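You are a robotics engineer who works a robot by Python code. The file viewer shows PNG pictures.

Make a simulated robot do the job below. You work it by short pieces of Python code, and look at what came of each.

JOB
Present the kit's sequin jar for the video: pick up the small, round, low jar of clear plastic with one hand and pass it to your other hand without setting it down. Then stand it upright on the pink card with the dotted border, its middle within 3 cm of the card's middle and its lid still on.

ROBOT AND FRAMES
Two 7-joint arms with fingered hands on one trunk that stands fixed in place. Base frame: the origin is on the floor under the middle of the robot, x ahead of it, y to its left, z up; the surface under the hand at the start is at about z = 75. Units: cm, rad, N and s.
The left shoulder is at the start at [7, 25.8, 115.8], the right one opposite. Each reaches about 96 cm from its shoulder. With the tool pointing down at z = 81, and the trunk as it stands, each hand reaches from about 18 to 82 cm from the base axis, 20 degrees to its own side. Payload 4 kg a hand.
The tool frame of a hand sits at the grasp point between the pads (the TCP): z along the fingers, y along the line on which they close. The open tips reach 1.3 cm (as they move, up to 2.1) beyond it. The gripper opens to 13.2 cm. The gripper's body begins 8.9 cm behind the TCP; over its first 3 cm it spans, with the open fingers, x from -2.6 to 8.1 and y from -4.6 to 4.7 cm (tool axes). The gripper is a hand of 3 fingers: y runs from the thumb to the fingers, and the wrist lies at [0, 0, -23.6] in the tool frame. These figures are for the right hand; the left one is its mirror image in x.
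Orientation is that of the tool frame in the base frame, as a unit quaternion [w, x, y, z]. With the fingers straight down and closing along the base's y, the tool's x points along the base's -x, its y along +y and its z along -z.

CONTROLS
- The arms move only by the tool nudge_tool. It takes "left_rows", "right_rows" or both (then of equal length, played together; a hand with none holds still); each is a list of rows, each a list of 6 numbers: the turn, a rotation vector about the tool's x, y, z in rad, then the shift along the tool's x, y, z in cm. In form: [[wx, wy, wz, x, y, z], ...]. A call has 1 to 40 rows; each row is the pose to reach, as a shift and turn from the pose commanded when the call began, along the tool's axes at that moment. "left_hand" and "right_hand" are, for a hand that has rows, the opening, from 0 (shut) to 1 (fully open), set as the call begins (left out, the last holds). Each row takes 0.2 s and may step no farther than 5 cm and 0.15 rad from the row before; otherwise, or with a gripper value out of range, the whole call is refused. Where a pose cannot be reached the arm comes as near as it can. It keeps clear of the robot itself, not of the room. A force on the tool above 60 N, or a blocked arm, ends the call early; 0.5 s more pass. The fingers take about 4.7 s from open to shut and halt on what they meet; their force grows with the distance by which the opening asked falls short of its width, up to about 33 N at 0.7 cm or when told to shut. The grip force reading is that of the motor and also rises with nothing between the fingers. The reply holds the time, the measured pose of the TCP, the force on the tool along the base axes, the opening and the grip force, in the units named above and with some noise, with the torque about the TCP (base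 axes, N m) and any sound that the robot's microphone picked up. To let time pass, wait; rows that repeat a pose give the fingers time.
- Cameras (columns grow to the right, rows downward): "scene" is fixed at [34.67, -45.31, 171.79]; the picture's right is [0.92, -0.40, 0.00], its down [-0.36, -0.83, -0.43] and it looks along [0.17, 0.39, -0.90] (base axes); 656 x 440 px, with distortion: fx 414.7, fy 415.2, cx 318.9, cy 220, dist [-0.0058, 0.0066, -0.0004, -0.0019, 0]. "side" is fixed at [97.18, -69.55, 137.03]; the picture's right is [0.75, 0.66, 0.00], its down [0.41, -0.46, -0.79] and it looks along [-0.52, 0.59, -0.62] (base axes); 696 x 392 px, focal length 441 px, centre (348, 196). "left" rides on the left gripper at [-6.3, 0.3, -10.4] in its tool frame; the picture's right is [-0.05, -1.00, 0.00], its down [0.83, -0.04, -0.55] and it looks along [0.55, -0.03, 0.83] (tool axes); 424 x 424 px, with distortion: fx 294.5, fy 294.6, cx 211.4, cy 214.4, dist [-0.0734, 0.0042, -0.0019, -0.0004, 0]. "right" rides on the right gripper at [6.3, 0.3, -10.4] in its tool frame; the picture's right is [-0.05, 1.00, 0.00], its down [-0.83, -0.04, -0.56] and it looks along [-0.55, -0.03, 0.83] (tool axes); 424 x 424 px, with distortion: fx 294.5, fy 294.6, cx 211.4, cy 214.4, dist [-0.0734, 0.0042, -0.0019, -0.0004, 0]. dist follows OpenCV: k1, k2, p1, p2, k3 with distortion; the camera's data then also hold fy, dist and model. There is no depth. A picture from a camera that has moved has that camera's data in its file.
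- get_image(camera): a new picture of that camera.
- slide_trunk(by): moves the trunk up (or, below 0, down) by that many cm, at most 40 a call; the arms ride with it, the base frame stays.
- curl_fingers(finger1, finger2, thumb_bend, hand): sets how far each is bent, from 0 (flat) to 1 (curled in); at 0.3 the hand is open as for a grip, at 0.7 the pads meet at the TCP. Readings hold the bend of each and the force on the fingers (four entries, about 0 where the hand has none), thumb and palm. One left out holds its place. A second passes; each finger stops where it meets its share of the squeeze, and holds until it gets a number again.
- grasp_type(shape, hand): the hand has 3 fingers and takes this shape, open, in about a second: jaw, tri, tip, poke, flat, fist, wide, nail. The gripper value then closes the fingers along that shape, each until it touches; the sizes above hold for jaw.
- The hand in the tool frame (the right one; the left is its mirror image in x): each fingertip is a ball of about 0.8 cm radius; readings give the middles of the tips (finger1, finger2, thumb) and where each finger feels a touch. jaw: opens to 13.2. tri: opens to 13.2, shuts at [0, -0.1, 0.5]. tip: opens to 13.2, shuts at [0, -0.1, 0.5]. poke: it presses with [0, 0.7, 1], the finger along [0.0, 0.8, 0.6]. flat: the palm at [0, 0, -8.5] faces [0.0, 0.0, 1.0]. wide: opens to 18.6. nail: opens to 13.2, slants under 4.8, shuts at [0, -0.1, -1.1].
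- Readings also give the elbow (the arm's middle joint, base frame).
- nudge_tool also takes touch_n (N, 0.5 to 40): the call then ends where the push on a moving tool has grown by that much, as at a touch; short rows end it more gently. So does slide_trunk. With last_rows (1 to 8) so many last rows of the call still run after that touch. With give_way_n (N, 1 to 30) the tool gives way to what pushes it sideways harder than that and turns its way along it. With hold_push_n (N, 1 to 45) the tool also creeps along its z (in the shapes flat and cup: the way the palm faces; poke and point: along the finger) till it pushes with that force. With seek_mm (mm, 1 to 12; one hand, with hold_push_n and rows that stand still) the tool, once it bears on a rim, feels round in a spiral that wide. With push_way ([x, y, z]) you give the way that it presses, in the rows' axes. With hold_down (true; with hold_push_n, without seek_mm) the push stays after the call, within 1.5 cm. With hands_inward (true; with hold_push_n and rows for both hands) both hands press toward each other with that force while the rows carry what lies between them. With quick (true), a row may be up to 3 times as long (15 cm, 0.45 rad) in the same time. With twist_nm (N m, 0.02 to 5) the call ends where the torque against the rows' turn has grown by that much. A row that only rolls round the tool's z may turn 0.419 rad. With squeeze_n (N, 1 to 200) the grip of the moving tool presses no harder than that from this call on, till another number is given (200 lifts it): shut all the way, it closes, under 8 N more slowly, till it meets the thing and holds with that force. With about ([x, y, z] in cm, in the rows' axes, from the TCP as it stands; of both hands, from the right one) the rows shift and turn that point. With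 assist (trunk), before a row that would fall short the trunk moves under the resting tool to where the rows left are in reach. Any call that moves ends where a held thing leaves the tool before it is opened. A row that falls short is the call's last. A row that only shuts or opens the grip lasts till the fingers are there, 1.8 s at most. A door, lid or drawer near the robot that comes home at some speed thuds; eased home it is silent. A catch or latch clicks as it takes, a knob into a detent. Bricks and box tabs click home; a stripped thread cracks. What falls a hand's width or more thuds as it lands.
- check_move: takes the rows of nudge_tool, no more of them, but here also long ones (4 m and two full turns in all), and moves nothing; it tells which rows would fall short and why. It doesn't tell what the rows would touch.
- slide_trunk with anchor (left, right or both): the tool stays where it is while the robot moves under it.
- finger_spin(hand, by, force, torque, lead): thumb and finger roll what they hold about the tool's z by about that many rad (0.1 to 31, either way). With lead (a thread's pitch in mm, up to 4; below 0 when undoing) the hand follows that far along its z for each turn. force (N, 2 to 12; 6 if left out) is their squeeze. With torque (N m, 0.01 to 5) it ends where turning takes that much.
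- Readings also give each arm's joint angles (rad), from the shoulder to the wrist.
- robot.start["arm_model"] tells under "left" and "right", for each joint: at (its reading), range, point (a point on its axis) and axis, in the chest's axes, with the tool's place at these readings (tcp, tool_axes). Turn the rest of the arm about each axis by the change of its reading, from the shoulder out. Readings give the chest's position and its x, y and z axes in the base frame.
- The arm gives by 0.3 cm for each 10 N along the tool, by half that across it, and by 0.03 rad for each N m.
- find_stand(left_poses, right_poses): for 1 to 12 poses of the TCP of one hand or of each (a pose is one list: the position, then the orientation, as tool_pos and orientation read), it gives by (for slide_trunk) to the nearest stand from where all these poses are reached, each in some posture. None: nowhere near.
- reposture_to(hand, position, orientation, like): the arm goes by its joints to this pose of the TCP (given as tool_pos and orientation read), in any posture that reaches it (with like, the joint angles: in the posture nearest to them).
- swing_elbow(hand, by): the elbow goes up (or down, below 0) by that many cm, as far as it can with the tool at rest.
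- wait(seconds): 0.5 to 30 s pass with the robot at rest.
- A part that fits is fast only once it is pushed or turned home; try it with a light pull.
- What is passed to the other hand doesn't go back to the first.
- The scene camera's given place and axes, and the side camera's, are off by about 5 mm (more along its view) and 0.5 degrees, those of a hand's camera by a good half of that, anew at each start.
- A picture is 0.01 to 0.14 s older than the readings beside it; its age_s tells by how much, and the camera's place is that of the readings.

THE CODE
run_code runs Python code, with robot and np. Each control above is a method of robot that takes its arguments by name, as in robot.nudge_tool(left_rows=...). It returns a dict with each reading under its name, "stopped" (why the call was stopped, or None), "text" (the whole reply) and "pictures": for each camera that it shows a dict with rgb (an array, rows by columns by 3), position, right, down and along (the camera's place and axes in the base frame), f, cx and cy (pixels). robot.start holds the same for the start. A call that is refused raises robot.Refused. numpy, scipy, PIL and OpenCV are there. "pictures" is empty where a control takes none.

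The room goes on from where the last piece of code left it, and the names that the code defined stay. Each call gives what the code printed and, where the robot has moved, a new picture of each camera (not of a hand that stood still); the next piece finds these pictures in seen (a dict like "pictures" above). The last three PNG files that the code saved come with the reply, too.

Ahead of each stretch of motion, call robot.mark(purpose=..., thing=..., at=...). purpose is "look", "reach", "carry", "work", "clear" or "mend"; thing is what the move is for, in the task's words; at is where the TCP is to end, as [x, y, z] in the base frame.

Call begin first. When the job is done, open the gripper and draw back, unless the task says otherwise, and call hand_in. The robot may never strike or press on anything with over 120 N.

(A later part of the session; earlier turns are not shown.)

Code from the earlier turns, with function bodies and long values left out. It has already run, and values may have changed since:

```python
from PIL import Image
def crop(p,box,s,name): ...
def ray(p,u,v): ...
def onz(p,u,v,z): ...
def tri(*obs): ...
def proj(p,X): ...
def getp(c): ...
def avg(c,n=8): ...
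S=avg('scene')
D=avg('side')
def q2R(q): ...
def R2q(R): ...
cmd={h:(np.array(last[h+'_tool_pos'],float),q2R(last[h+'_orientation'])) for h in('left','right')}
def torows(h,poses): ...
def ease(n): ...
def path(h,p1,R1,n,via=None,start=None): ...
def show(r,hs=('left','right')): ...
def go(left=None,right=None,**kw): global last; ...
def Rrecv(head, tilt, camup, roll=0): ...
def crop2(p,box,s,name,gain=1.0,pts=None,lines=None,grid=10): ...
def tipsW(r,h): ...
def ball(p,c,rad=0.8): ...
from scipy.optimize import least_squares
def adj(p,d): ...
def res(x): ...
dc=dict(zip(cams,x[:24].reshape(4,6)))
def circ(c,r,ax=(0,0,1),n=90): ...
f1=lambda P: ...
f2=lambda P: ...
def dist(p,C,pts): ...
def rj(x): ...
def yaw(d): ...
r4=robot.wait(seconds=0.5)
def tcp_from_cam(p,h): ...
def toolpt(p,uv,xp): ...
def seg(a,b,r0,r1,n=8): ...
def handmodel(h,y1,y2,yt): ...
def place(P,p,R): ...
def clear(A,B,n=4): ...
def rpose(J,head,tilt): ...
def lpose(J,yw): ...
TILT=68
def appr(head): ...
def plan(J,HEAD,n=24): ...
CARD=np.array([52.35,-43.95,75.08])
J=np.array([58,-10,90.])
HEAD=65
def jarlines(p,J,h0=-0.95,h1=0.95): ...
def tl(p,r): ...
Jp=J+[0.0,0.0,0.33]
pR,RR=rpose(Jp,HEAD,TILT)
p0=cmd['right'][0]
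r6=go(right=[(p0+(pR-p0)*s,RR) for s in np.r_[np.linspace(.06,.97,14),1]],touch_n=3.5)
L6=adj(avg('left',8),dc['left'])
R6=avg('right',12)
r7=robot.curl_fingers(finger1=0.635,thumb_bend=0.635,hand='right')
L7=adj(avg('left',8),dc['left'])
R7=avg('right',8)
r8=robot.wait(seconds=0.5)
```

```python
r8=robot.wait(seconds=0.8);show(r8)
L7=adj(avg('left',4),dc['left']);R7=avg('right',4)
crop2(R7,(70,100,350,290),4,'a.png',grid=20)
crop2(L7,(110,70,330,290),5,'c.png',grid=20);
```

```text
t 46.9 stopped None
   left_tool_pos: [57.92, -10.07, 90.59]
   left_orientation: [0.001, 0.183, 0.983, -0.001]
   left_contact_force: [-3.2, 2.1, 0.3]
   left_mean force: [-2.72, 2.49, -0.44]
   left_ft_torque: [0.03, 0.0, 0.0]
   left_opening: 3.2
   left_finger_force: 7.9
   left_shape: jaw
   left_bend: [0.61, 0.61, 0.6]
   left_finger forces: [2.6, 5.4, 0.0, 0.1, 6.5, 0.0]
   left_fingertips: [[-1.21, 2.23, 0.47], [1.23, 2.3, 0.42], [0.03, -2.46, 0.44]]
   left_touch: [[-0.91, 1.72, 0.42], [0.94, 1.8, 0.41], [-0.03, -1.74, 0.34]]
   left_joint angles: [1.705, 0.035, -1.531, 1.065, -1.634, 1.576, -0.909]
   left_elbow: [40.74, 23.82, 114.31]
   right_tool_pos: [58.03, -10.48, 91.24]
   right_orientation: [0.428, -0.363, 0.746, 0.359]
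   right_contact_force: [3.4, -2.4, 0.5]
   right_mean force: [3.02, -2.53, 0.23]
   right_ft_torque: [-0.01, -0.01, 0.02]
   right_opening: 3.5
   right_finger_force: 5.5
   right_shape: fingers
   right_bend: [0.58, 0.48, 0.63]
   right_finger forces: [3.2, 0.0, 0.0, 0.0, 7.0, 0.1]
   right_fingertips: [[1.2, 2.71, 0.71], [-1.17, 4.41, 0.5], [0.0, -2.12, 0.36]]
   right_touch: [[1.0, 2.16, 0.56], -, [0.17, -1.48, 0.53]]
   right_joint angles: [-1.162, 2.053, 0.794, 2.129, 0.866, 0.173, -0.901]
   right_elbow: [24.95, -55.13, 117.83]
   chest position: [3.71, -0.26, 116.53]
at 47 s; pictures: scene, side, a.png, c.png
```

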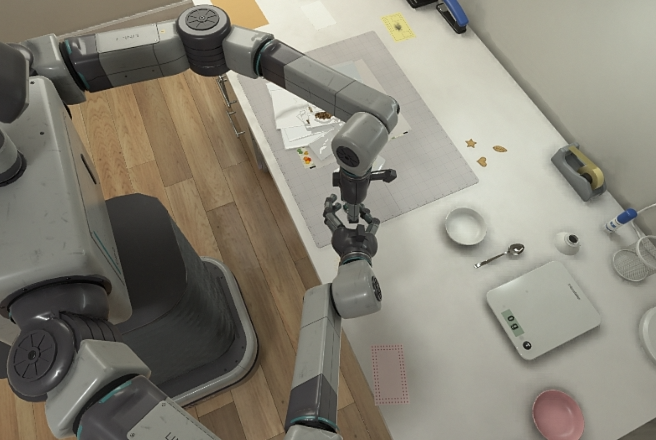

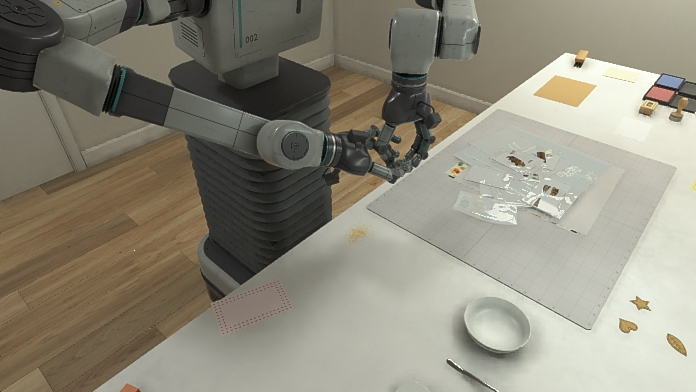

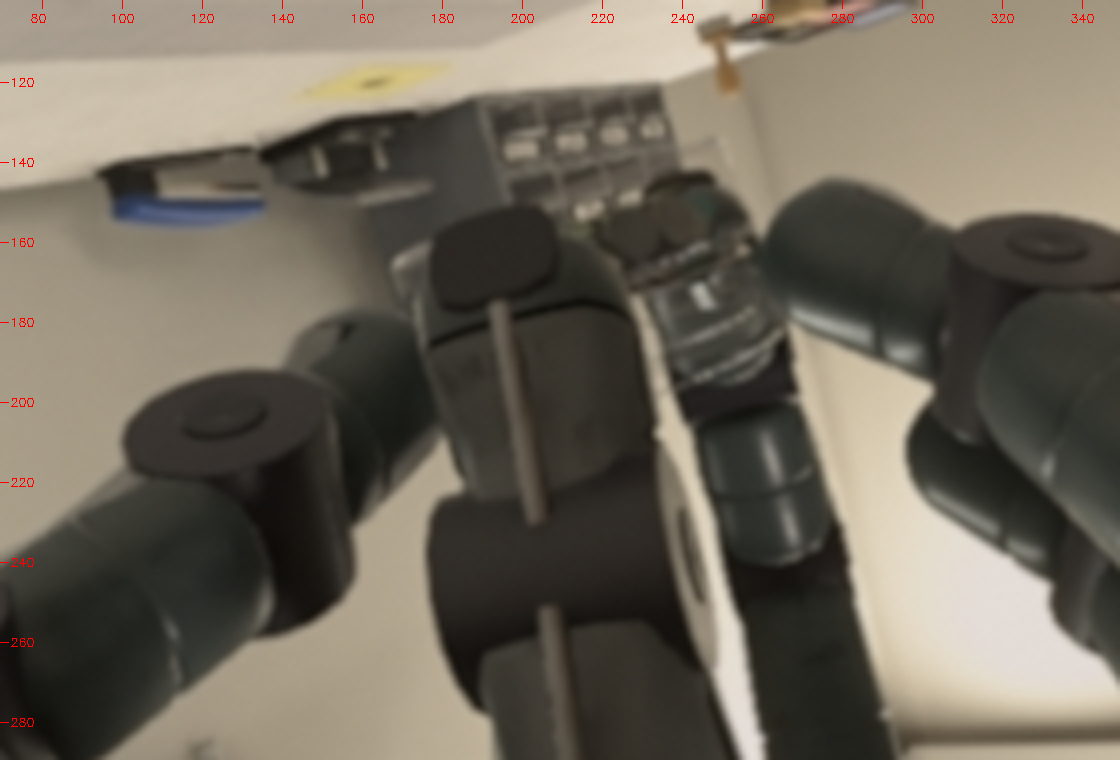

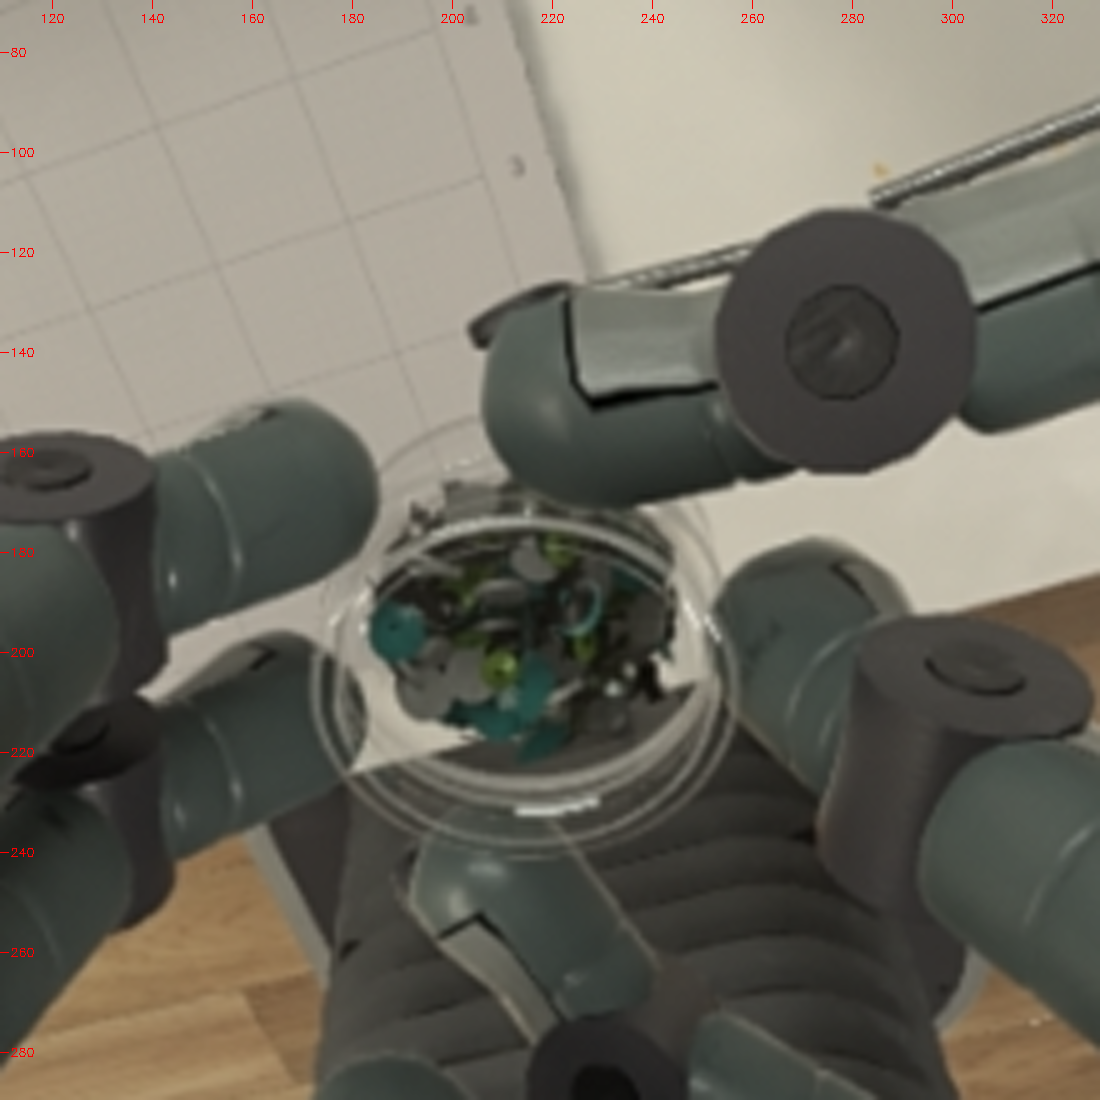

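```python
B=place(handmodel('right',2.7,4.42,2.15),np.array(r8['right_tool_pos']),q2R(r8['right_orientation']))
pL=np.array(r8['left_tool_pos']);RL=cmd['left'][1]
away=np.array([np.cos(np.radians(HEAD)),np.sin(np.radians(HEAD)),0])
for a,z in((0,0),(.1,.5),(.3,1.2),(.6,2),(1.2,3),(2,4.5),(3.5,6),(6,8)):
    print(a,z,clear(place(handmodel('left',3.4,3.4,3.55),pL+a*away+[0,0,z],RL),B,3))
robot.mark(purpose="clear",thing="sequin jar",at=[58,12,101])
r9=go(left=[cmd['left']]*2,left_hand=0.40);show(r9,['right'])
L9=adj(avg('left',4),dc['left']);R9=avg('right',4)
crop2(R9,(70,100,350,290),4,'a.png',grid=20)
crop2(L9,(110,70,330,290),5,'c.png',grid=20);
```

```text
0 0 [(0.86, 'th', 'f2'), (1.02, 'th', 'body'), (1.18, 'th', 'th')]
0.1 0.5 [(0.84, 'th', 'f2'), (0.95, 'th', 'body'), (1.12, 'th', 'th')]
0.3 1.2 [(0.98, 'th', 'f2'), (1.03, 'th', 'th'), (1.05, 'th', 'body')]
0.6 2 [(1.08, 'th', 'th'), (1.35, 'th', 'f2'), (1.4, 'th', 'body')]
1.2 3 [(1.42, 'th', 'th'), (2.13, 'th', 'box'), (2.13, 'th', 'f2')]
2 4.5 [(2.45, 'th', 'th'), (2.57, 'th', 'f2'), (2.99, 'th', 'f1')]
3.5 6 [(3.06, 'th', 'f2'), (4.01, 'th', 'th'), (4.29, 'th', 'f1')]
6 8 [(4.92, 'th', 'f2'), (6.49, 'th', 'th'), (6.78, 'th', 'f1')]
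t 48.4 stopped None
   left_tool_pos: [57.94, -9.99, 90.53]
   left_orientation: [0.001, 0.182, 0.983, -0.002]
   left_contact_force: [0.5, 0.2, -1.1]
   left_mean force: [-1.24, 0.93, 0.17]
   left_ft_torque: [0.03, -0.01, 0.02]
   left_opening: 5.23
   left_finger_force: 0.1
   left_shape: jaw
   left_bend: [0.54, 0.54, 0.54]
   left_finger forces: [0.1, 0.0, 0.1, 0.0, 0.1, 0.1]
   left_fingertips: [[-1.26, 3.42, 0.55], [1.26, 3.36, 0.56], [-0.02, -3.47, 0.4]]
   left_joint angles: [1.705, 0.035, -1.531, 1.065, -1.634, 1.574, -0.911]
   left_elbow: [40.76, 23.89, 114.54]
   left joints allow a turn about the tool's z of: [1.92, -3.84]
   chest position: [3.71, -0.25, 116.53]
t 48.4 stopped None
   right_tool_pos: [57.97, -10.35, 91.24]
   right_orientation: [0.427, -0.364, 0.745, 0.36]
   right_contact_force: [0.3, 0.5, 0.0]
   right_mean force: [1.17, -0.75, -0.19]
   right_ft_torque: [-0.02, 0.01, 0.0]
   right_opening: 3.53
   right_finger_force: 4.4
   right_shape: fingers
   right_bend: [0.56, 0.48, 0.63]
   right_finger forces: [4.6, 0.1, 0.0, 0.0, 4.5, 0.0]
   right_fingertips: [[1.2, 2.98, 0.73], [-1.17, 4.41, 0.5], [0.07, -1.83, 0.37]]
   right_touch: [[1.06, 2.46, 0.63], -, [0.21, -1.32, 0.5]]
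   right_joint angles: [-1.164, 2.054, 0.794, 2.131, 0.867, 0.173, -0.901]
   right_elbow: [24.74, -54.98, 117.84]
   left joints allow a turn about the tool's z of: [1.92, -3.84]
   chest position: [3.71, -0.25, 116.53]
at 48 s; pictures: scene, left, side, a.png, c.png
```

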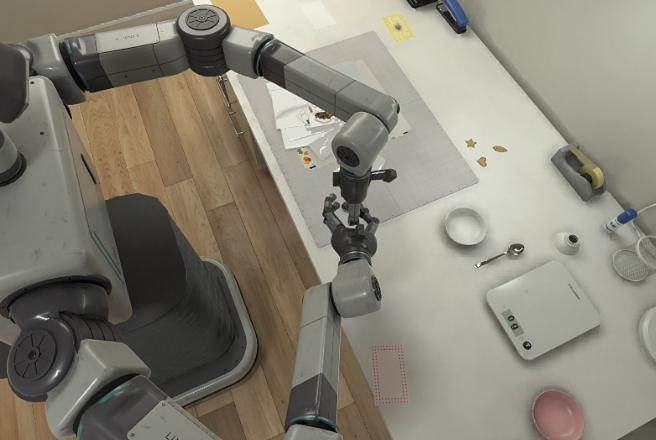

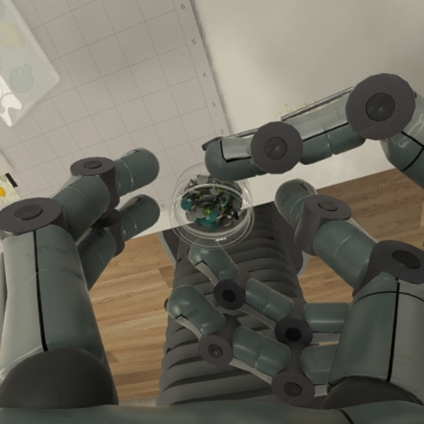

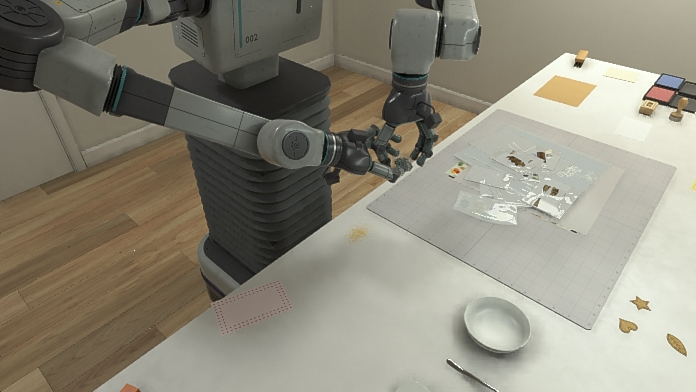

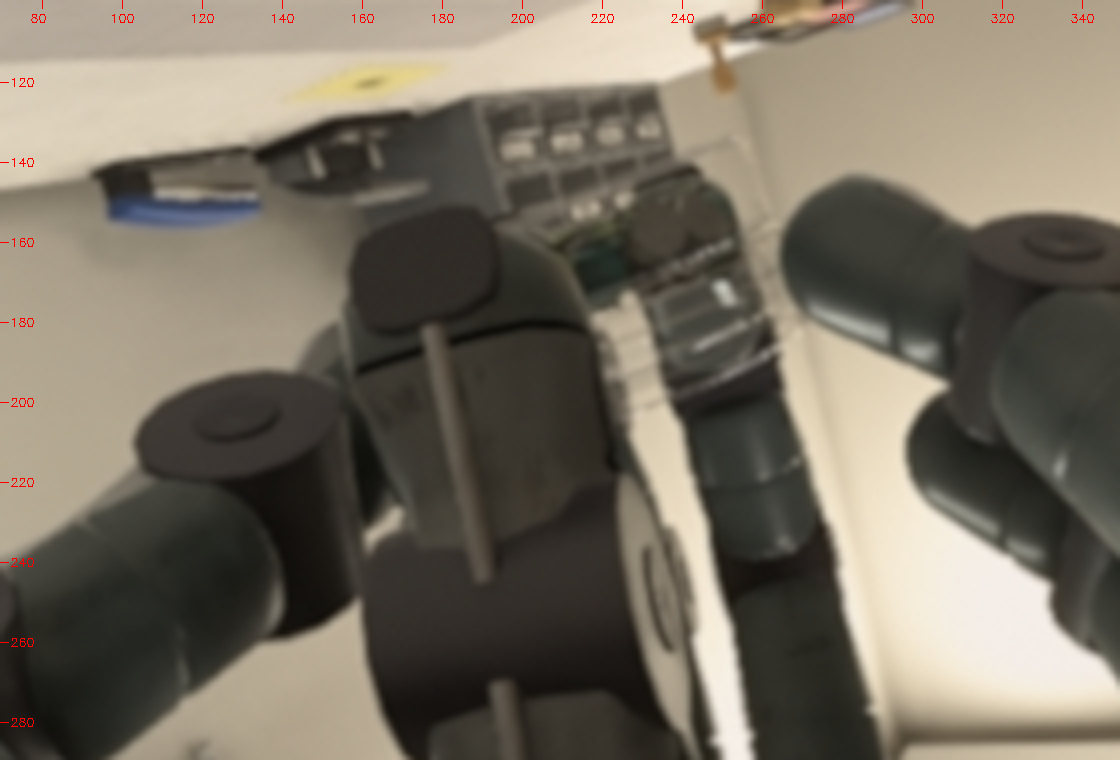

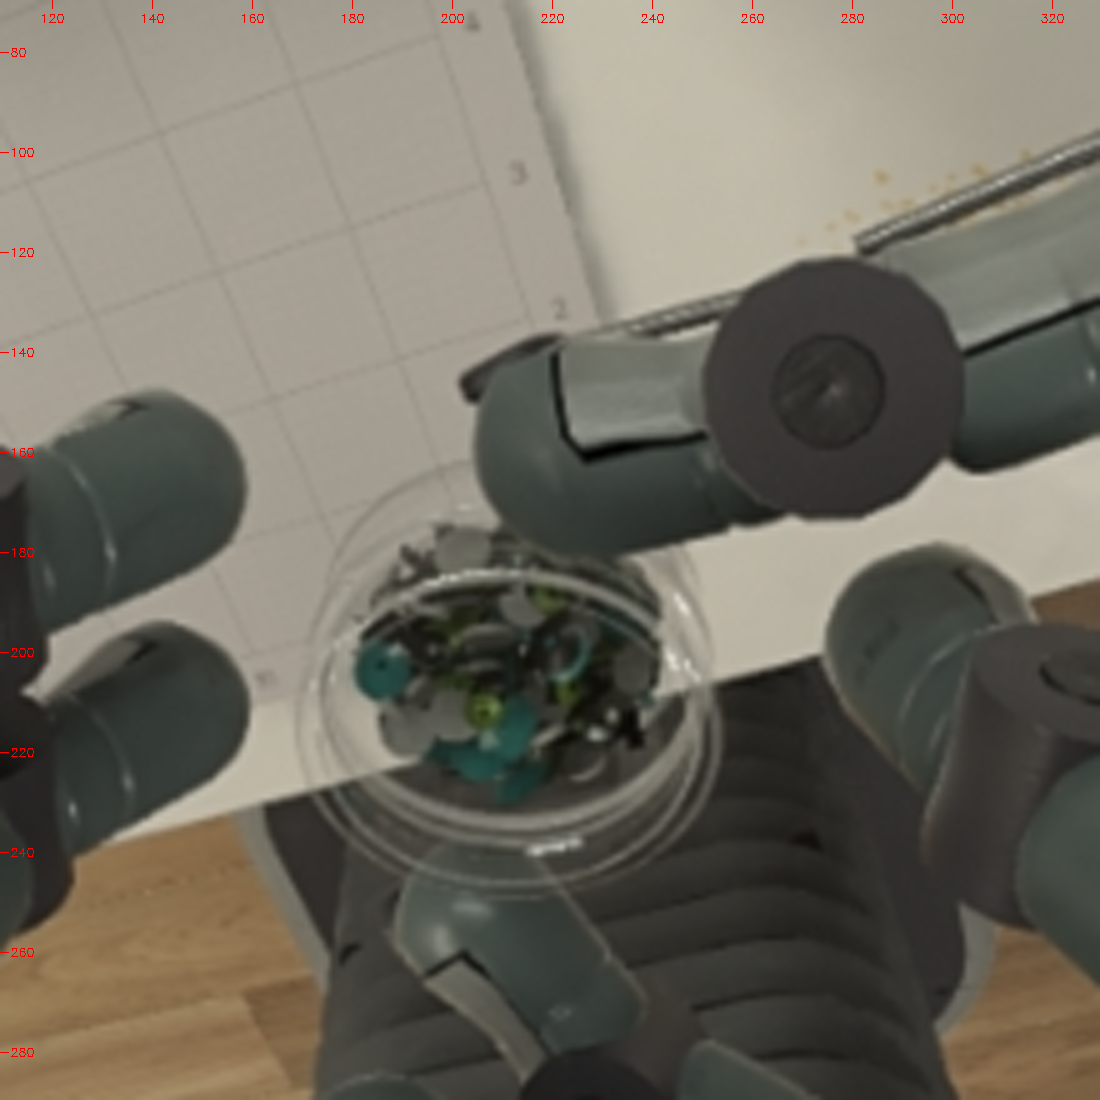

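```python
p0=cmd['left'][0]
Lp=path('left',[58,12,101],cmd['left'][1],14,via=[p0+[0,0,7]+0.8*away,p0+[0,0,10]+6*away])
print([clear(place(handmodel('left',3.4,3.4,3.5),*a),B,1)[0][0] for a in Lp[:7]],np.array([p-p0 for p,R in Lp[:5]]))
jR=np.array([0.63,0.62,0.6]);HP=25
pH,RH=rpose(CARD+[0,0,1.25+3.0],HP,TILT);pP,_=rpose(CARD+[0,0,1.0],HP,TILT)
Rp=path('right',pH,RH,18,via=[pH+[0,0,8]])
c1=robot.check_move(left_rows=torows('left',Lp))['text'];print(c1);assert 'every row' in c1
r10=go(left=Lp)
assert not r10['stopped'] and r10['right_finger forces'][0]>2
c2=robot.check_move(right_rows=torows('right',Rp+[(pP,RH)]))['text'];print(c2);assert 'every row' in c2
robot.mark(purpose="carry",thing="sequin jar",at=(pP+[0,0,.25]).tolist())
r11=go(right=Rp)
R11=avg('right',8);D11=adj(avg('side',8),dc['side']);S11=adj(avg('scene',8),dc['scene'])
Jn=np.array(r11['right_tool_pos'])+q2R(r11['right_orientation']).apply(jR);print(Jn)
crop2(R11,(70,20,350,260),4,'a.png',grid=20,lines=jarlines(R11,Jn,-1.25,.7))
crop2(D11,(195,245,315,345),9,'b.png',grid=20,lines=jarlines(D11,Jn,-1.25,.7),pts=proj(D11,CARD));
```

```text
[0.89, 0.94, 1.14, 1.8, 2.49, 2.75, 3.62] [[0.016 0.034 0.304]
 [0.072 0.159 1.127]
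 [0.187 0.437 2.315]
 [0.369 0.963 3.703]
 [0.607 1.848 5.14 ]]
every row is in reach
left fingertips at the last pose, as now bent (base frame): [[60.3, 14.8, 100.5], [58.1, 15.6, 100.5], [56.7, 8.8, 100.6]]
t 51.8 stopped None
   left_tool_pos: [57.84, 12.0, 101.0]
   left_orientation: [0.001, 0.182, 0.983, -0.002]
   left_contact_force: [0.1, 0.0, 0.5]
   left_ft_torque: [0.0, 0.03, 0.0]
   left_opening: 5.23
   left_finger_force: 0.1
   left_shape: jaw
   left_bend: [0.54, 0.54, 0.54]
   left_finger forces: [0.0, 0.0, 0.0, 0.1, 0.0, 0.0]
   left_fingertips: [[-1.26, 3.42, 0.55], [1.26, 3.36, 0.56], [-0.02, -3.47, 0.4]]
   left_joint angles: [1.81, 0.607, -1.422, 1.482, -1.541, 1.747, -1.058]
   left_elbow: [36.62, 42.51, 117.72]
   left joints allow a turn about the tool's z of: [1.92, -4.014]
   chest position: [3.68, -0.23, 116.59]
every row is in reach
right fingertips at the last pose, as now bent (base frame): [[51.3, -41.8, 76.2], [51.7, -40.7, 78.8], [53.3, -46.4, 76.3]]
t 55.9 stopped None
   right_tool_pos: [52.28, -44.77, 80.11]
   right_orientation: [0.525, -0.088, 0.824, 0.194]
   right_contact_force: [0.6, 1.1, -0.9]
   right_ft_torque: [0.01, -0.01, -0.04]
   right_opening: 3.52
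   right_finger_force: 4.4
   right_shape: fingers
   right_bend: [0.56, 0.48, 0.63]
   right_finger forces: [4.6, 0.1, 0.0, 0.0, 4.5, 0.0]
   right_fingertips: [[1.2, 2.98, 0.73], [-1.17, 4.41, 0.5], [0.07, -1.83, 0.37]]
   right_touch: [[0.98, 2.32, 0.64], -, [0.17, -1.33, 0.45]]
   right_joint angles: [0.227, 1.745, -0.939, 2.105, 1.511, 0.485, -1.55]
   right_elbow: [8.93, -59.97, 119.0]
   right joints allow a turn about the tool's z of: [4.538, -1.396]
   chest position: [3.63, -0.1, 116.43]
[ 52.289 -43.922  79.46 ]
at 56 s; pictures: scene, right, left, side, a.png, b.png
```

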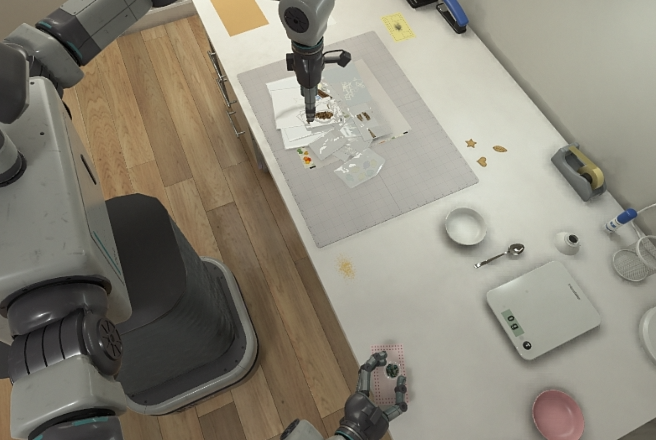

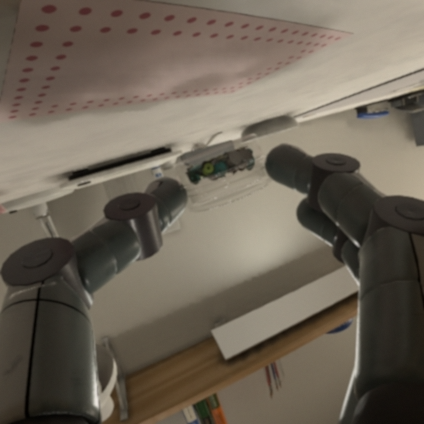

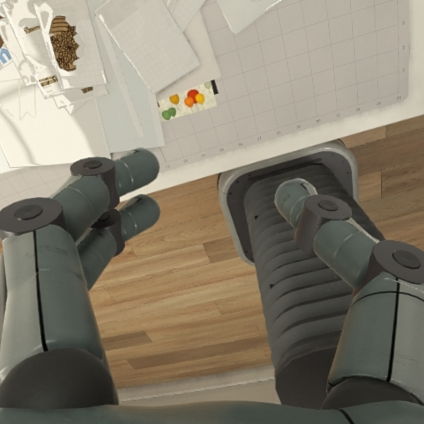

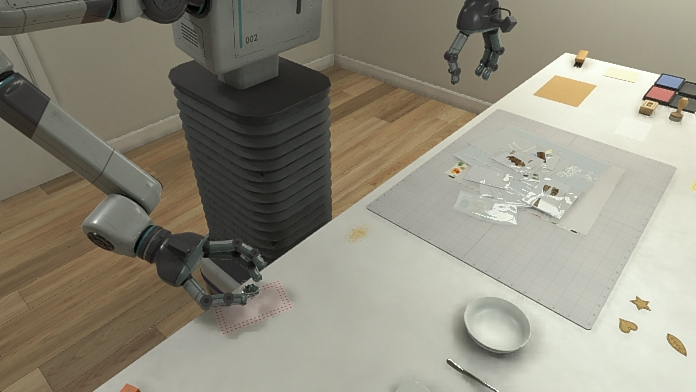

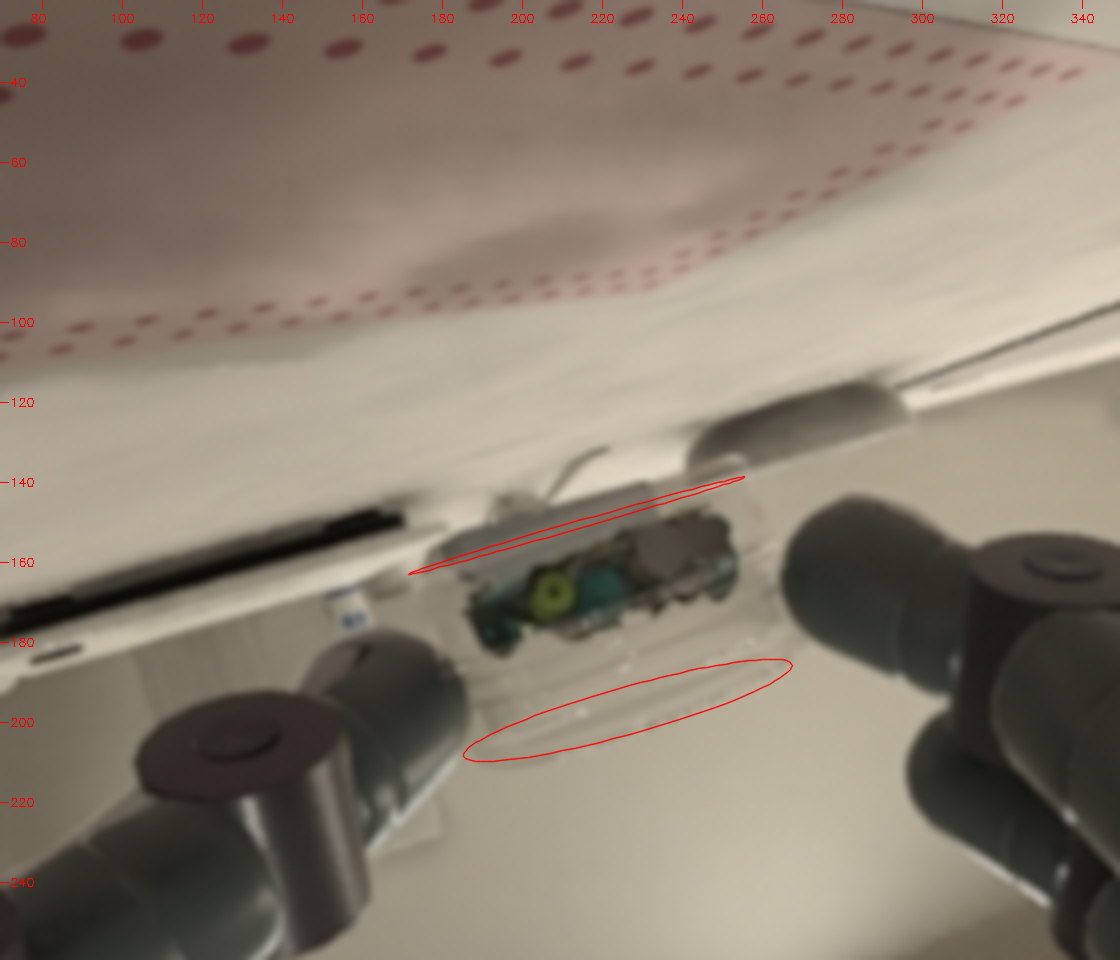

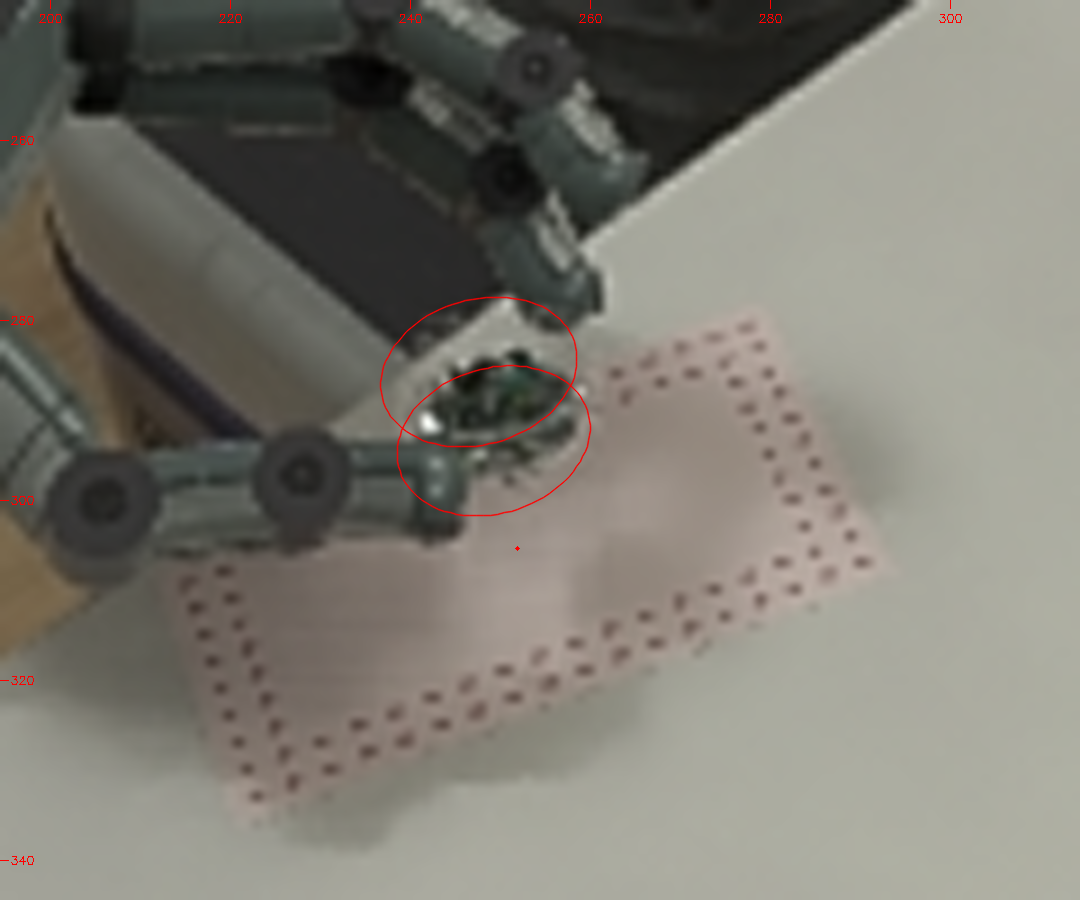

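```python
Cd=np.array([[51.462,-37.288,75.064],[57.584,-39.75,75.064],[53.222,-50.598,75.064]]);ob=np.array([(337.5,37.5),(231.5,91),(14,116.5)])
s=least_squares(lambda d:np.r_[(proj(R11,Cd+d)-ob).ravel(),d/1.0],np.zeros(3));print(s.x,s.fun)
o,d=ray(R11,213,147);t=((Jn-o)[:2]@d[:2])/(d[:2]@d[:2]);base=o+t*d
gap=base[2]-(75.064+s.x[2]);print('base',base,'gap',gap)
assert 2.6<gap<3.6
p0,R0=cmd['right']
ds=list(np.linspace(0,gap-.6,7)[1:])+list(np.arange(gap-.4,gap+.21,.1))
r12=go(right=[(p0-[0,0,x],R0) for x in ds],touch_n=2.0)
R12=avg('right',8);D12=adj(avg('side',8),dc['side'])
crop2(R12,(90,90,330,260),5,'a.png',grid=20,gain=1.4)
crop2(D12,(195,255,315,345),9,'b.png',grid=20,pts=proj(D12,CARD));
```

```text
[-0.268 -0.092 -0.067] [-0.249  1.373  0.968 -0.202 -0.492 -0.989 -0.268 -0.092 -0.067]
base [ 52.278 -43.891  78.056] gap 3.0592915499020847
t 59.2 stopped stopped in row 13 (right hand): the force on the tool changed by as much as was asked; the commanded pose now lies on the row's line, as far along as the tool got
   right_tool_pos: [52.26, -44.69, 77.1]
   right_orientation: [0.525, -0.087, 0.824, 0.194]
   right_contact_force: [0.1, 1.2, 1.3]
   right_ft_torque: [0.04, 0.05, -0.02]
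   right_opening: 3.52
   right_finger_force: 4.3
   right_shape: fingers
   right_bend: [0.56, 0.48, 0.63]
   right_finger forces: [4.3, 0.1, 0.1, 0.0, 4.4, 0.0]
   right_fingertips: [[1.2, 2.98, 0.73], [-1.17, 4.41, 0.5], [-0.01, -1.85, 0.33]]
   right_touch: [[1.08, 2.44, 0.71], -, [0.17, -1.21, 0.46]]
   right_joint angles: [0.206, 1.658, -0.942, 2.035, 1.461, 0.482, -1.553]
   right_elbow: [8.98, -59.72, 116.16]
   right joints allow a turn about the tool's z of: [4.538, -1.396]
   chest position: [3.62, -0.09, 116.43]
   stopped in row 13 (right hand): the force on the tool changed by as much as was asked; the commanded pose now lies on the row's line, as far along as the tool got
at 59 s; pictures: scene, right, side, a.png, b.png
```

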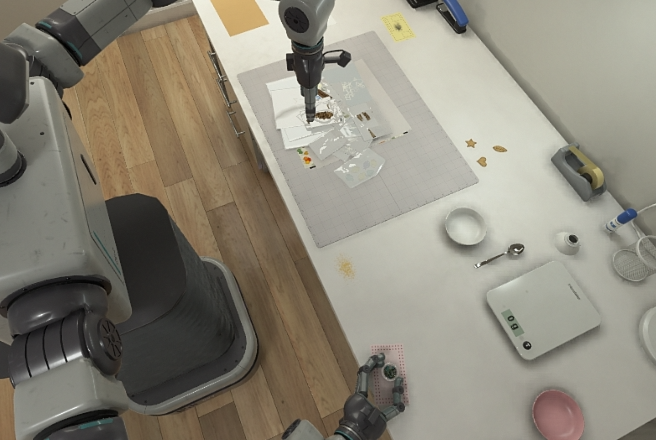

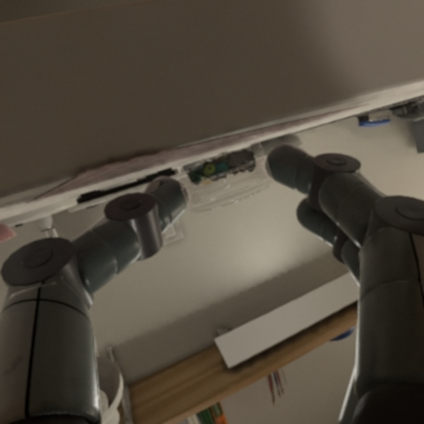

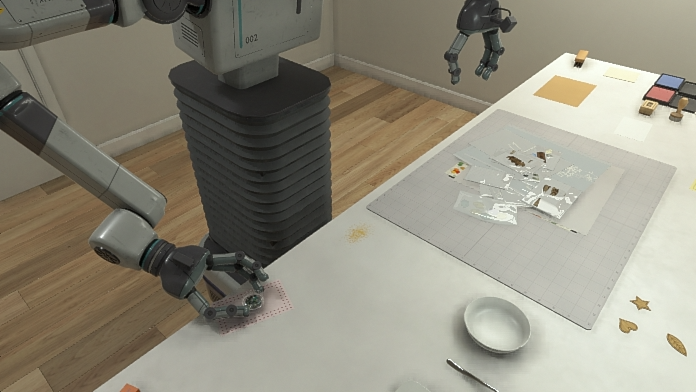

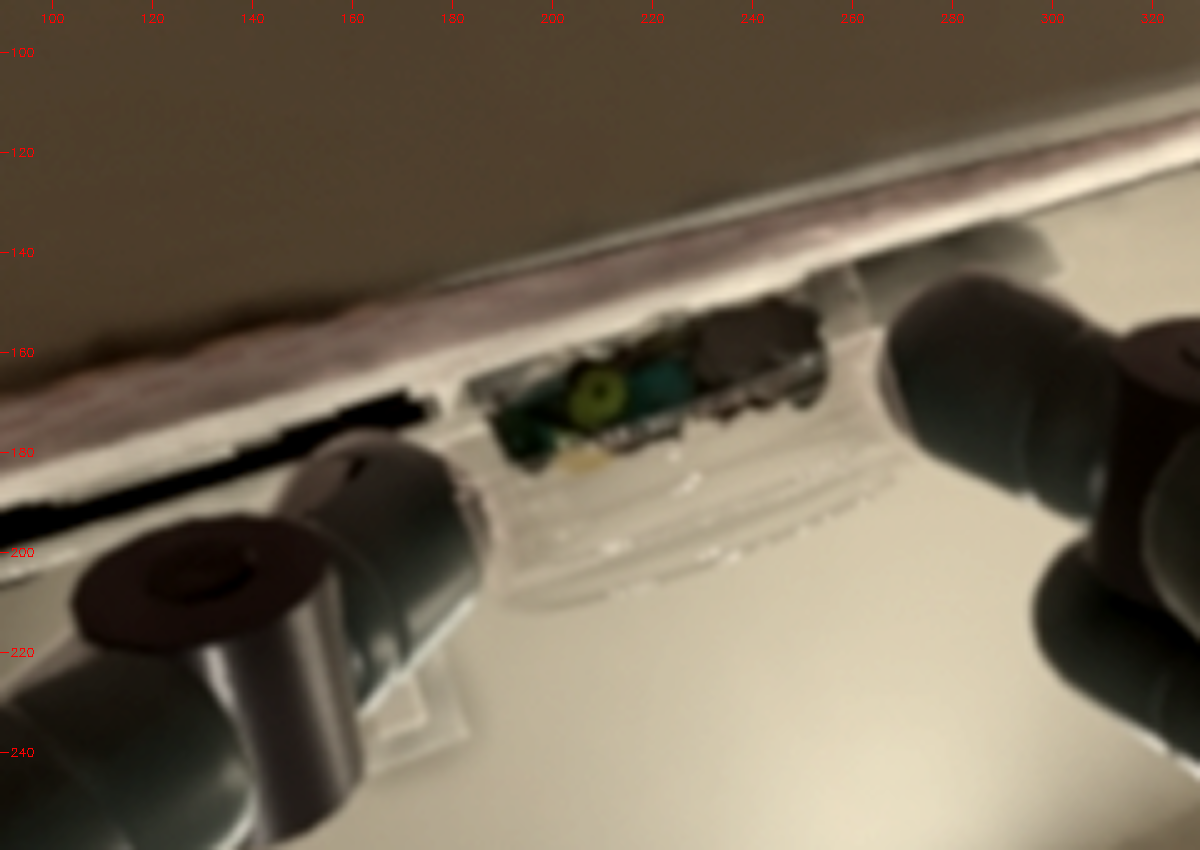

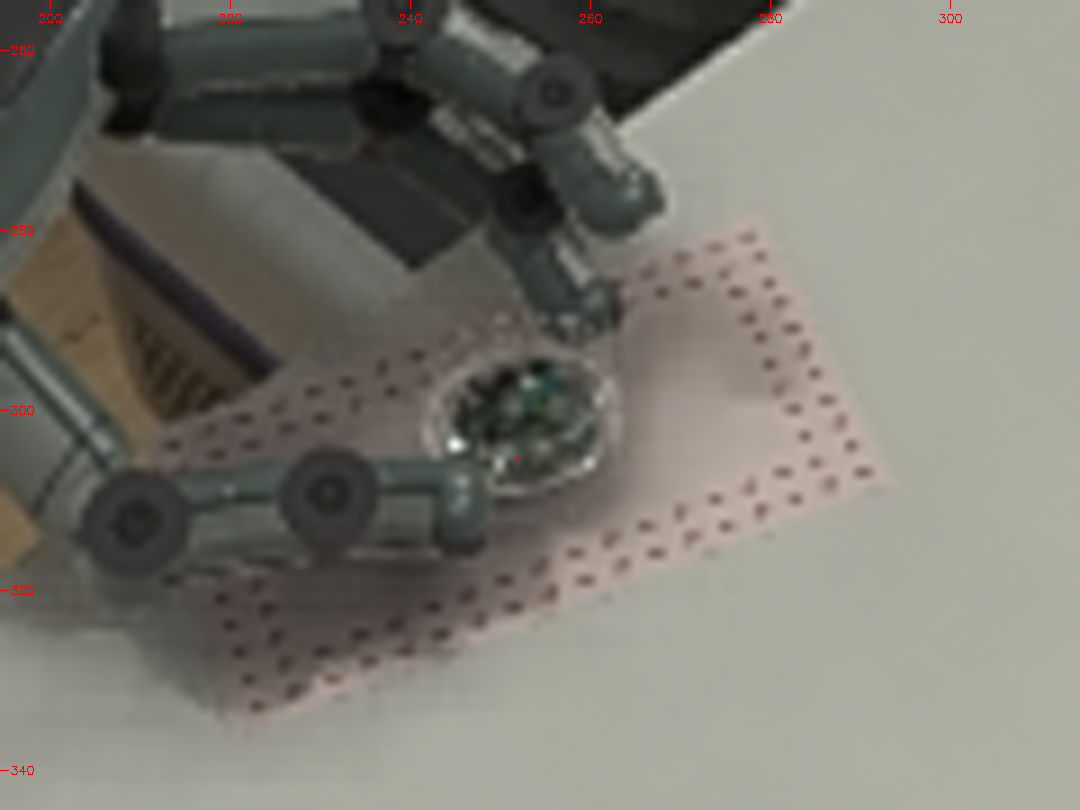

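```python
pE=cmd['right'][0]+np.array([-6,-5,15])
robot.mark(purpose="clear",thing="sequin jar",at=pE.tolist())
r13=robot.curl_fingers(finger1=0.49,thumb_bend=0.585,hand='right');show(r13,['right'])
R13=avg('right',4)
crop2(R13,(90,90,330,260),5,'a.png',grid=20,gain=1.4);
```

```text
t 60.5 stopped None
   right_tool_pos: [52.26, -44.69, 77.08]
   right_orientation: [0.525, -0.087, 0.824, 0.194]
   right_contact_force: [0.4, 0.0, -0.6]
   right_mean force: [-0.02, -0.08, 0.42]
   right_ft_torque: [0.0, -0.04, 0.02]
   right_opening: 5.62
   right_finger_force: 0.1
   right_shape: fingers
   right_bend: [0.49, 0.48, 0.58]
   right_finger forces: [0.0, 0.1, 0.0, 0.0, 0.0, 0.1]
   right_fingertips: [[1.29, 4.23, 0.52], [-1.17, 4.41, 0.5], [0.02, -2.78, 0.4]]
   right_joint angles: [0.206, 1.656, -0.942, 2.035, 1.463, 0.482, -1.557]
   right_elbow: [8.98, -59.72, 116.16]
   chest position: [3.63, -0.1, 116.43]
at 60 s; pictures: scene, right, side, a.png
```

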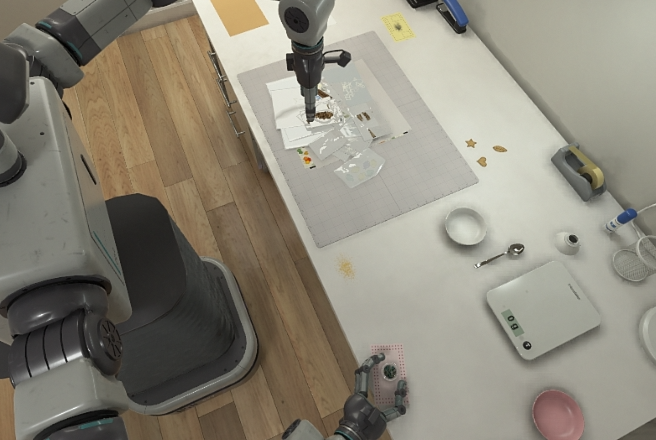

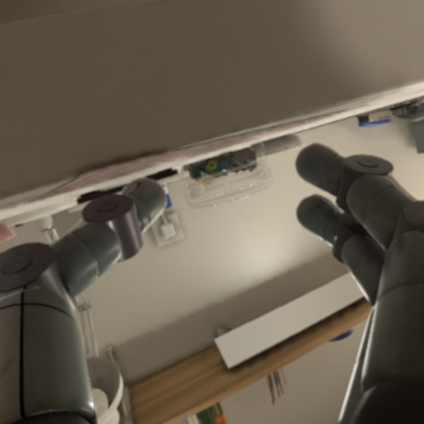

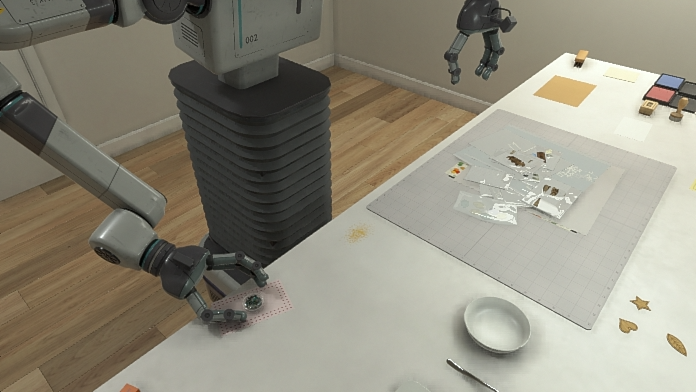

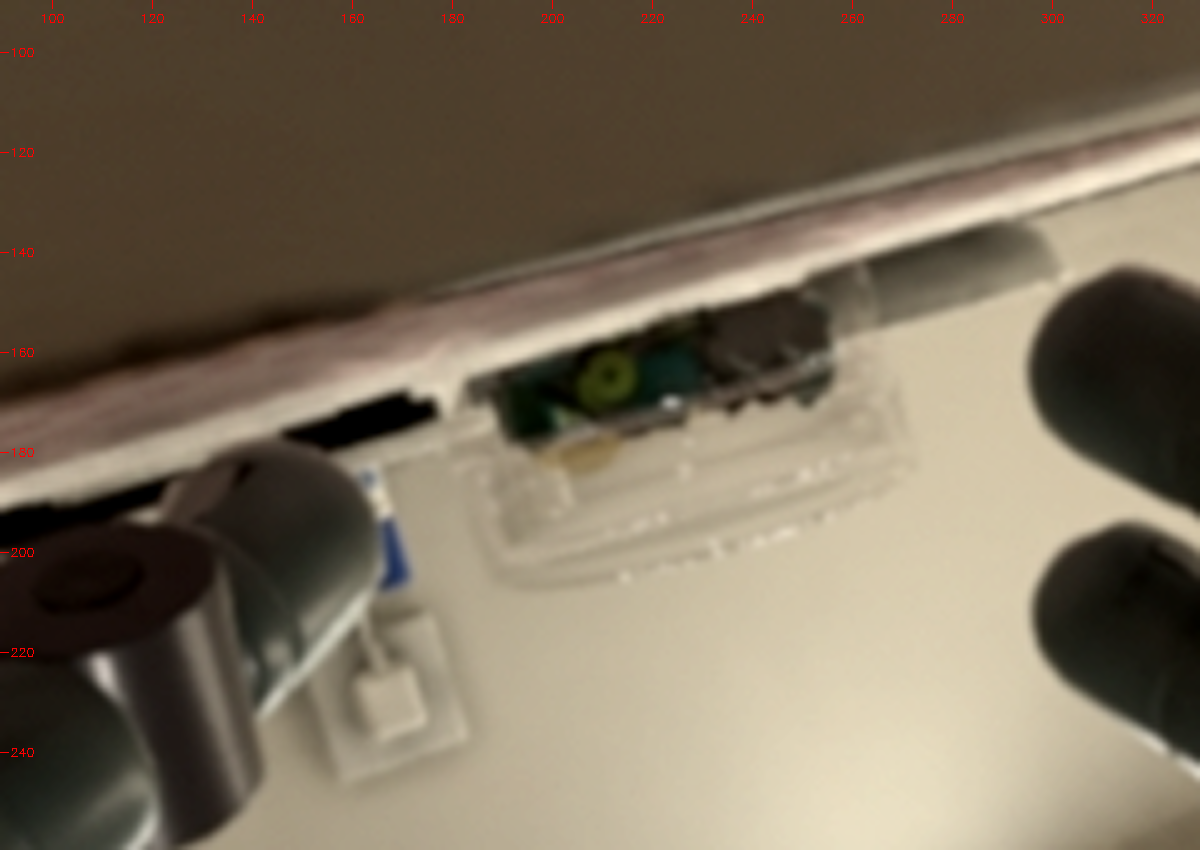

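```python
p0,R0=cmd['right']
Rp=path('right',pE,R0,10,via=[p0+[0,0,8]])
c=robot.check_move(right_rows=torows('right',Rp))['text'];print(c);assert 'every row' in c
r14=go(right=Rp)
DF=adj(avg('side',10),dc['side']);SF=adj(avg('scene',10),dc['scene'])
def dark(p):
    u,v=proj(p,CARD+[0,0,.7])[0].round().astype(int);a=p['rgb'][v-11:v+12,u-11:u+12,0].astype(float)
    w=a<.62*np.percentile(a,85);ys,xs=np.nonzero(w);return u-11+xs.mean(),v-11+ys.mean()
X,e=tri((DF,*dark(DF)),(SF,*dark(SF)));print('jar',X,e,'off card middle',np.linalg.norm((X-CARD)[:2]))
A=crop2(DF,(200,265,305,345),7,None,grid=20);B=crop2(SF,(355,335,425,415),7,None,grid=20)
Image.fromarray(np.hstack([A,B])).save('a.png')
df=lambda a,b:np.clip(np.abs(a['rgb']/np.median(a['rgb']/(b['rgb']+1.))-b['rgb'])*4,0,255).astype(np.uint8)
Image.fromarray(np.vstack([df(SF,S),df(DF,D)[:,40:]])).save('b.png')
```

```text
every row is in reach
right fingertips at the last pose, as now bent (base frame): [[44.8, -45.6, 91.7], [45.7, -45.6, 93.9], [47.5, -52.2, 91.3]]
t 62.8 stopped None
   right_tool_pos: [46.19, -49.7, 92.06]
   right_orientation: [0.524, -0.085, 0.825, 0.192]
   right_contact_force: [-0.1, 0.5, 0.7]
   right_ft_torque: [0.0, 0.02, 0.02]
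   right_opening: 5.73
   right_finger_force: 0.0
   right_shape: fingers
   right_bend: [0.49, 0.48, 0.58]
   right_finger forces: [0.1, 0.1, 0.0, 0.0, 0.0, 0.0]
   right_fingertips: [[1.18, 4.28, 0.55], [-1.17, 4.41, 0.5], [0.02, -2.78, 0.4]]
   right_joint angles: [0.271, 2.22, -1.117, 2.285, 1.342, 0.759, -1.206]
   right_elbow: [6.64, -54.3, 134.29]
   right joints allow a turn about the tool's z of: [4.189, -3.665]
   chest position: [3.6, -0.09, 116.43]
jar [ 52.459 -43.675  75.768] [np.float64(0.01823472179385281), np.float64(0.01823472179384548)] off card middle 0.2959670583908
at 63 s; pictures: scene, right, side, a.png, b.png
```

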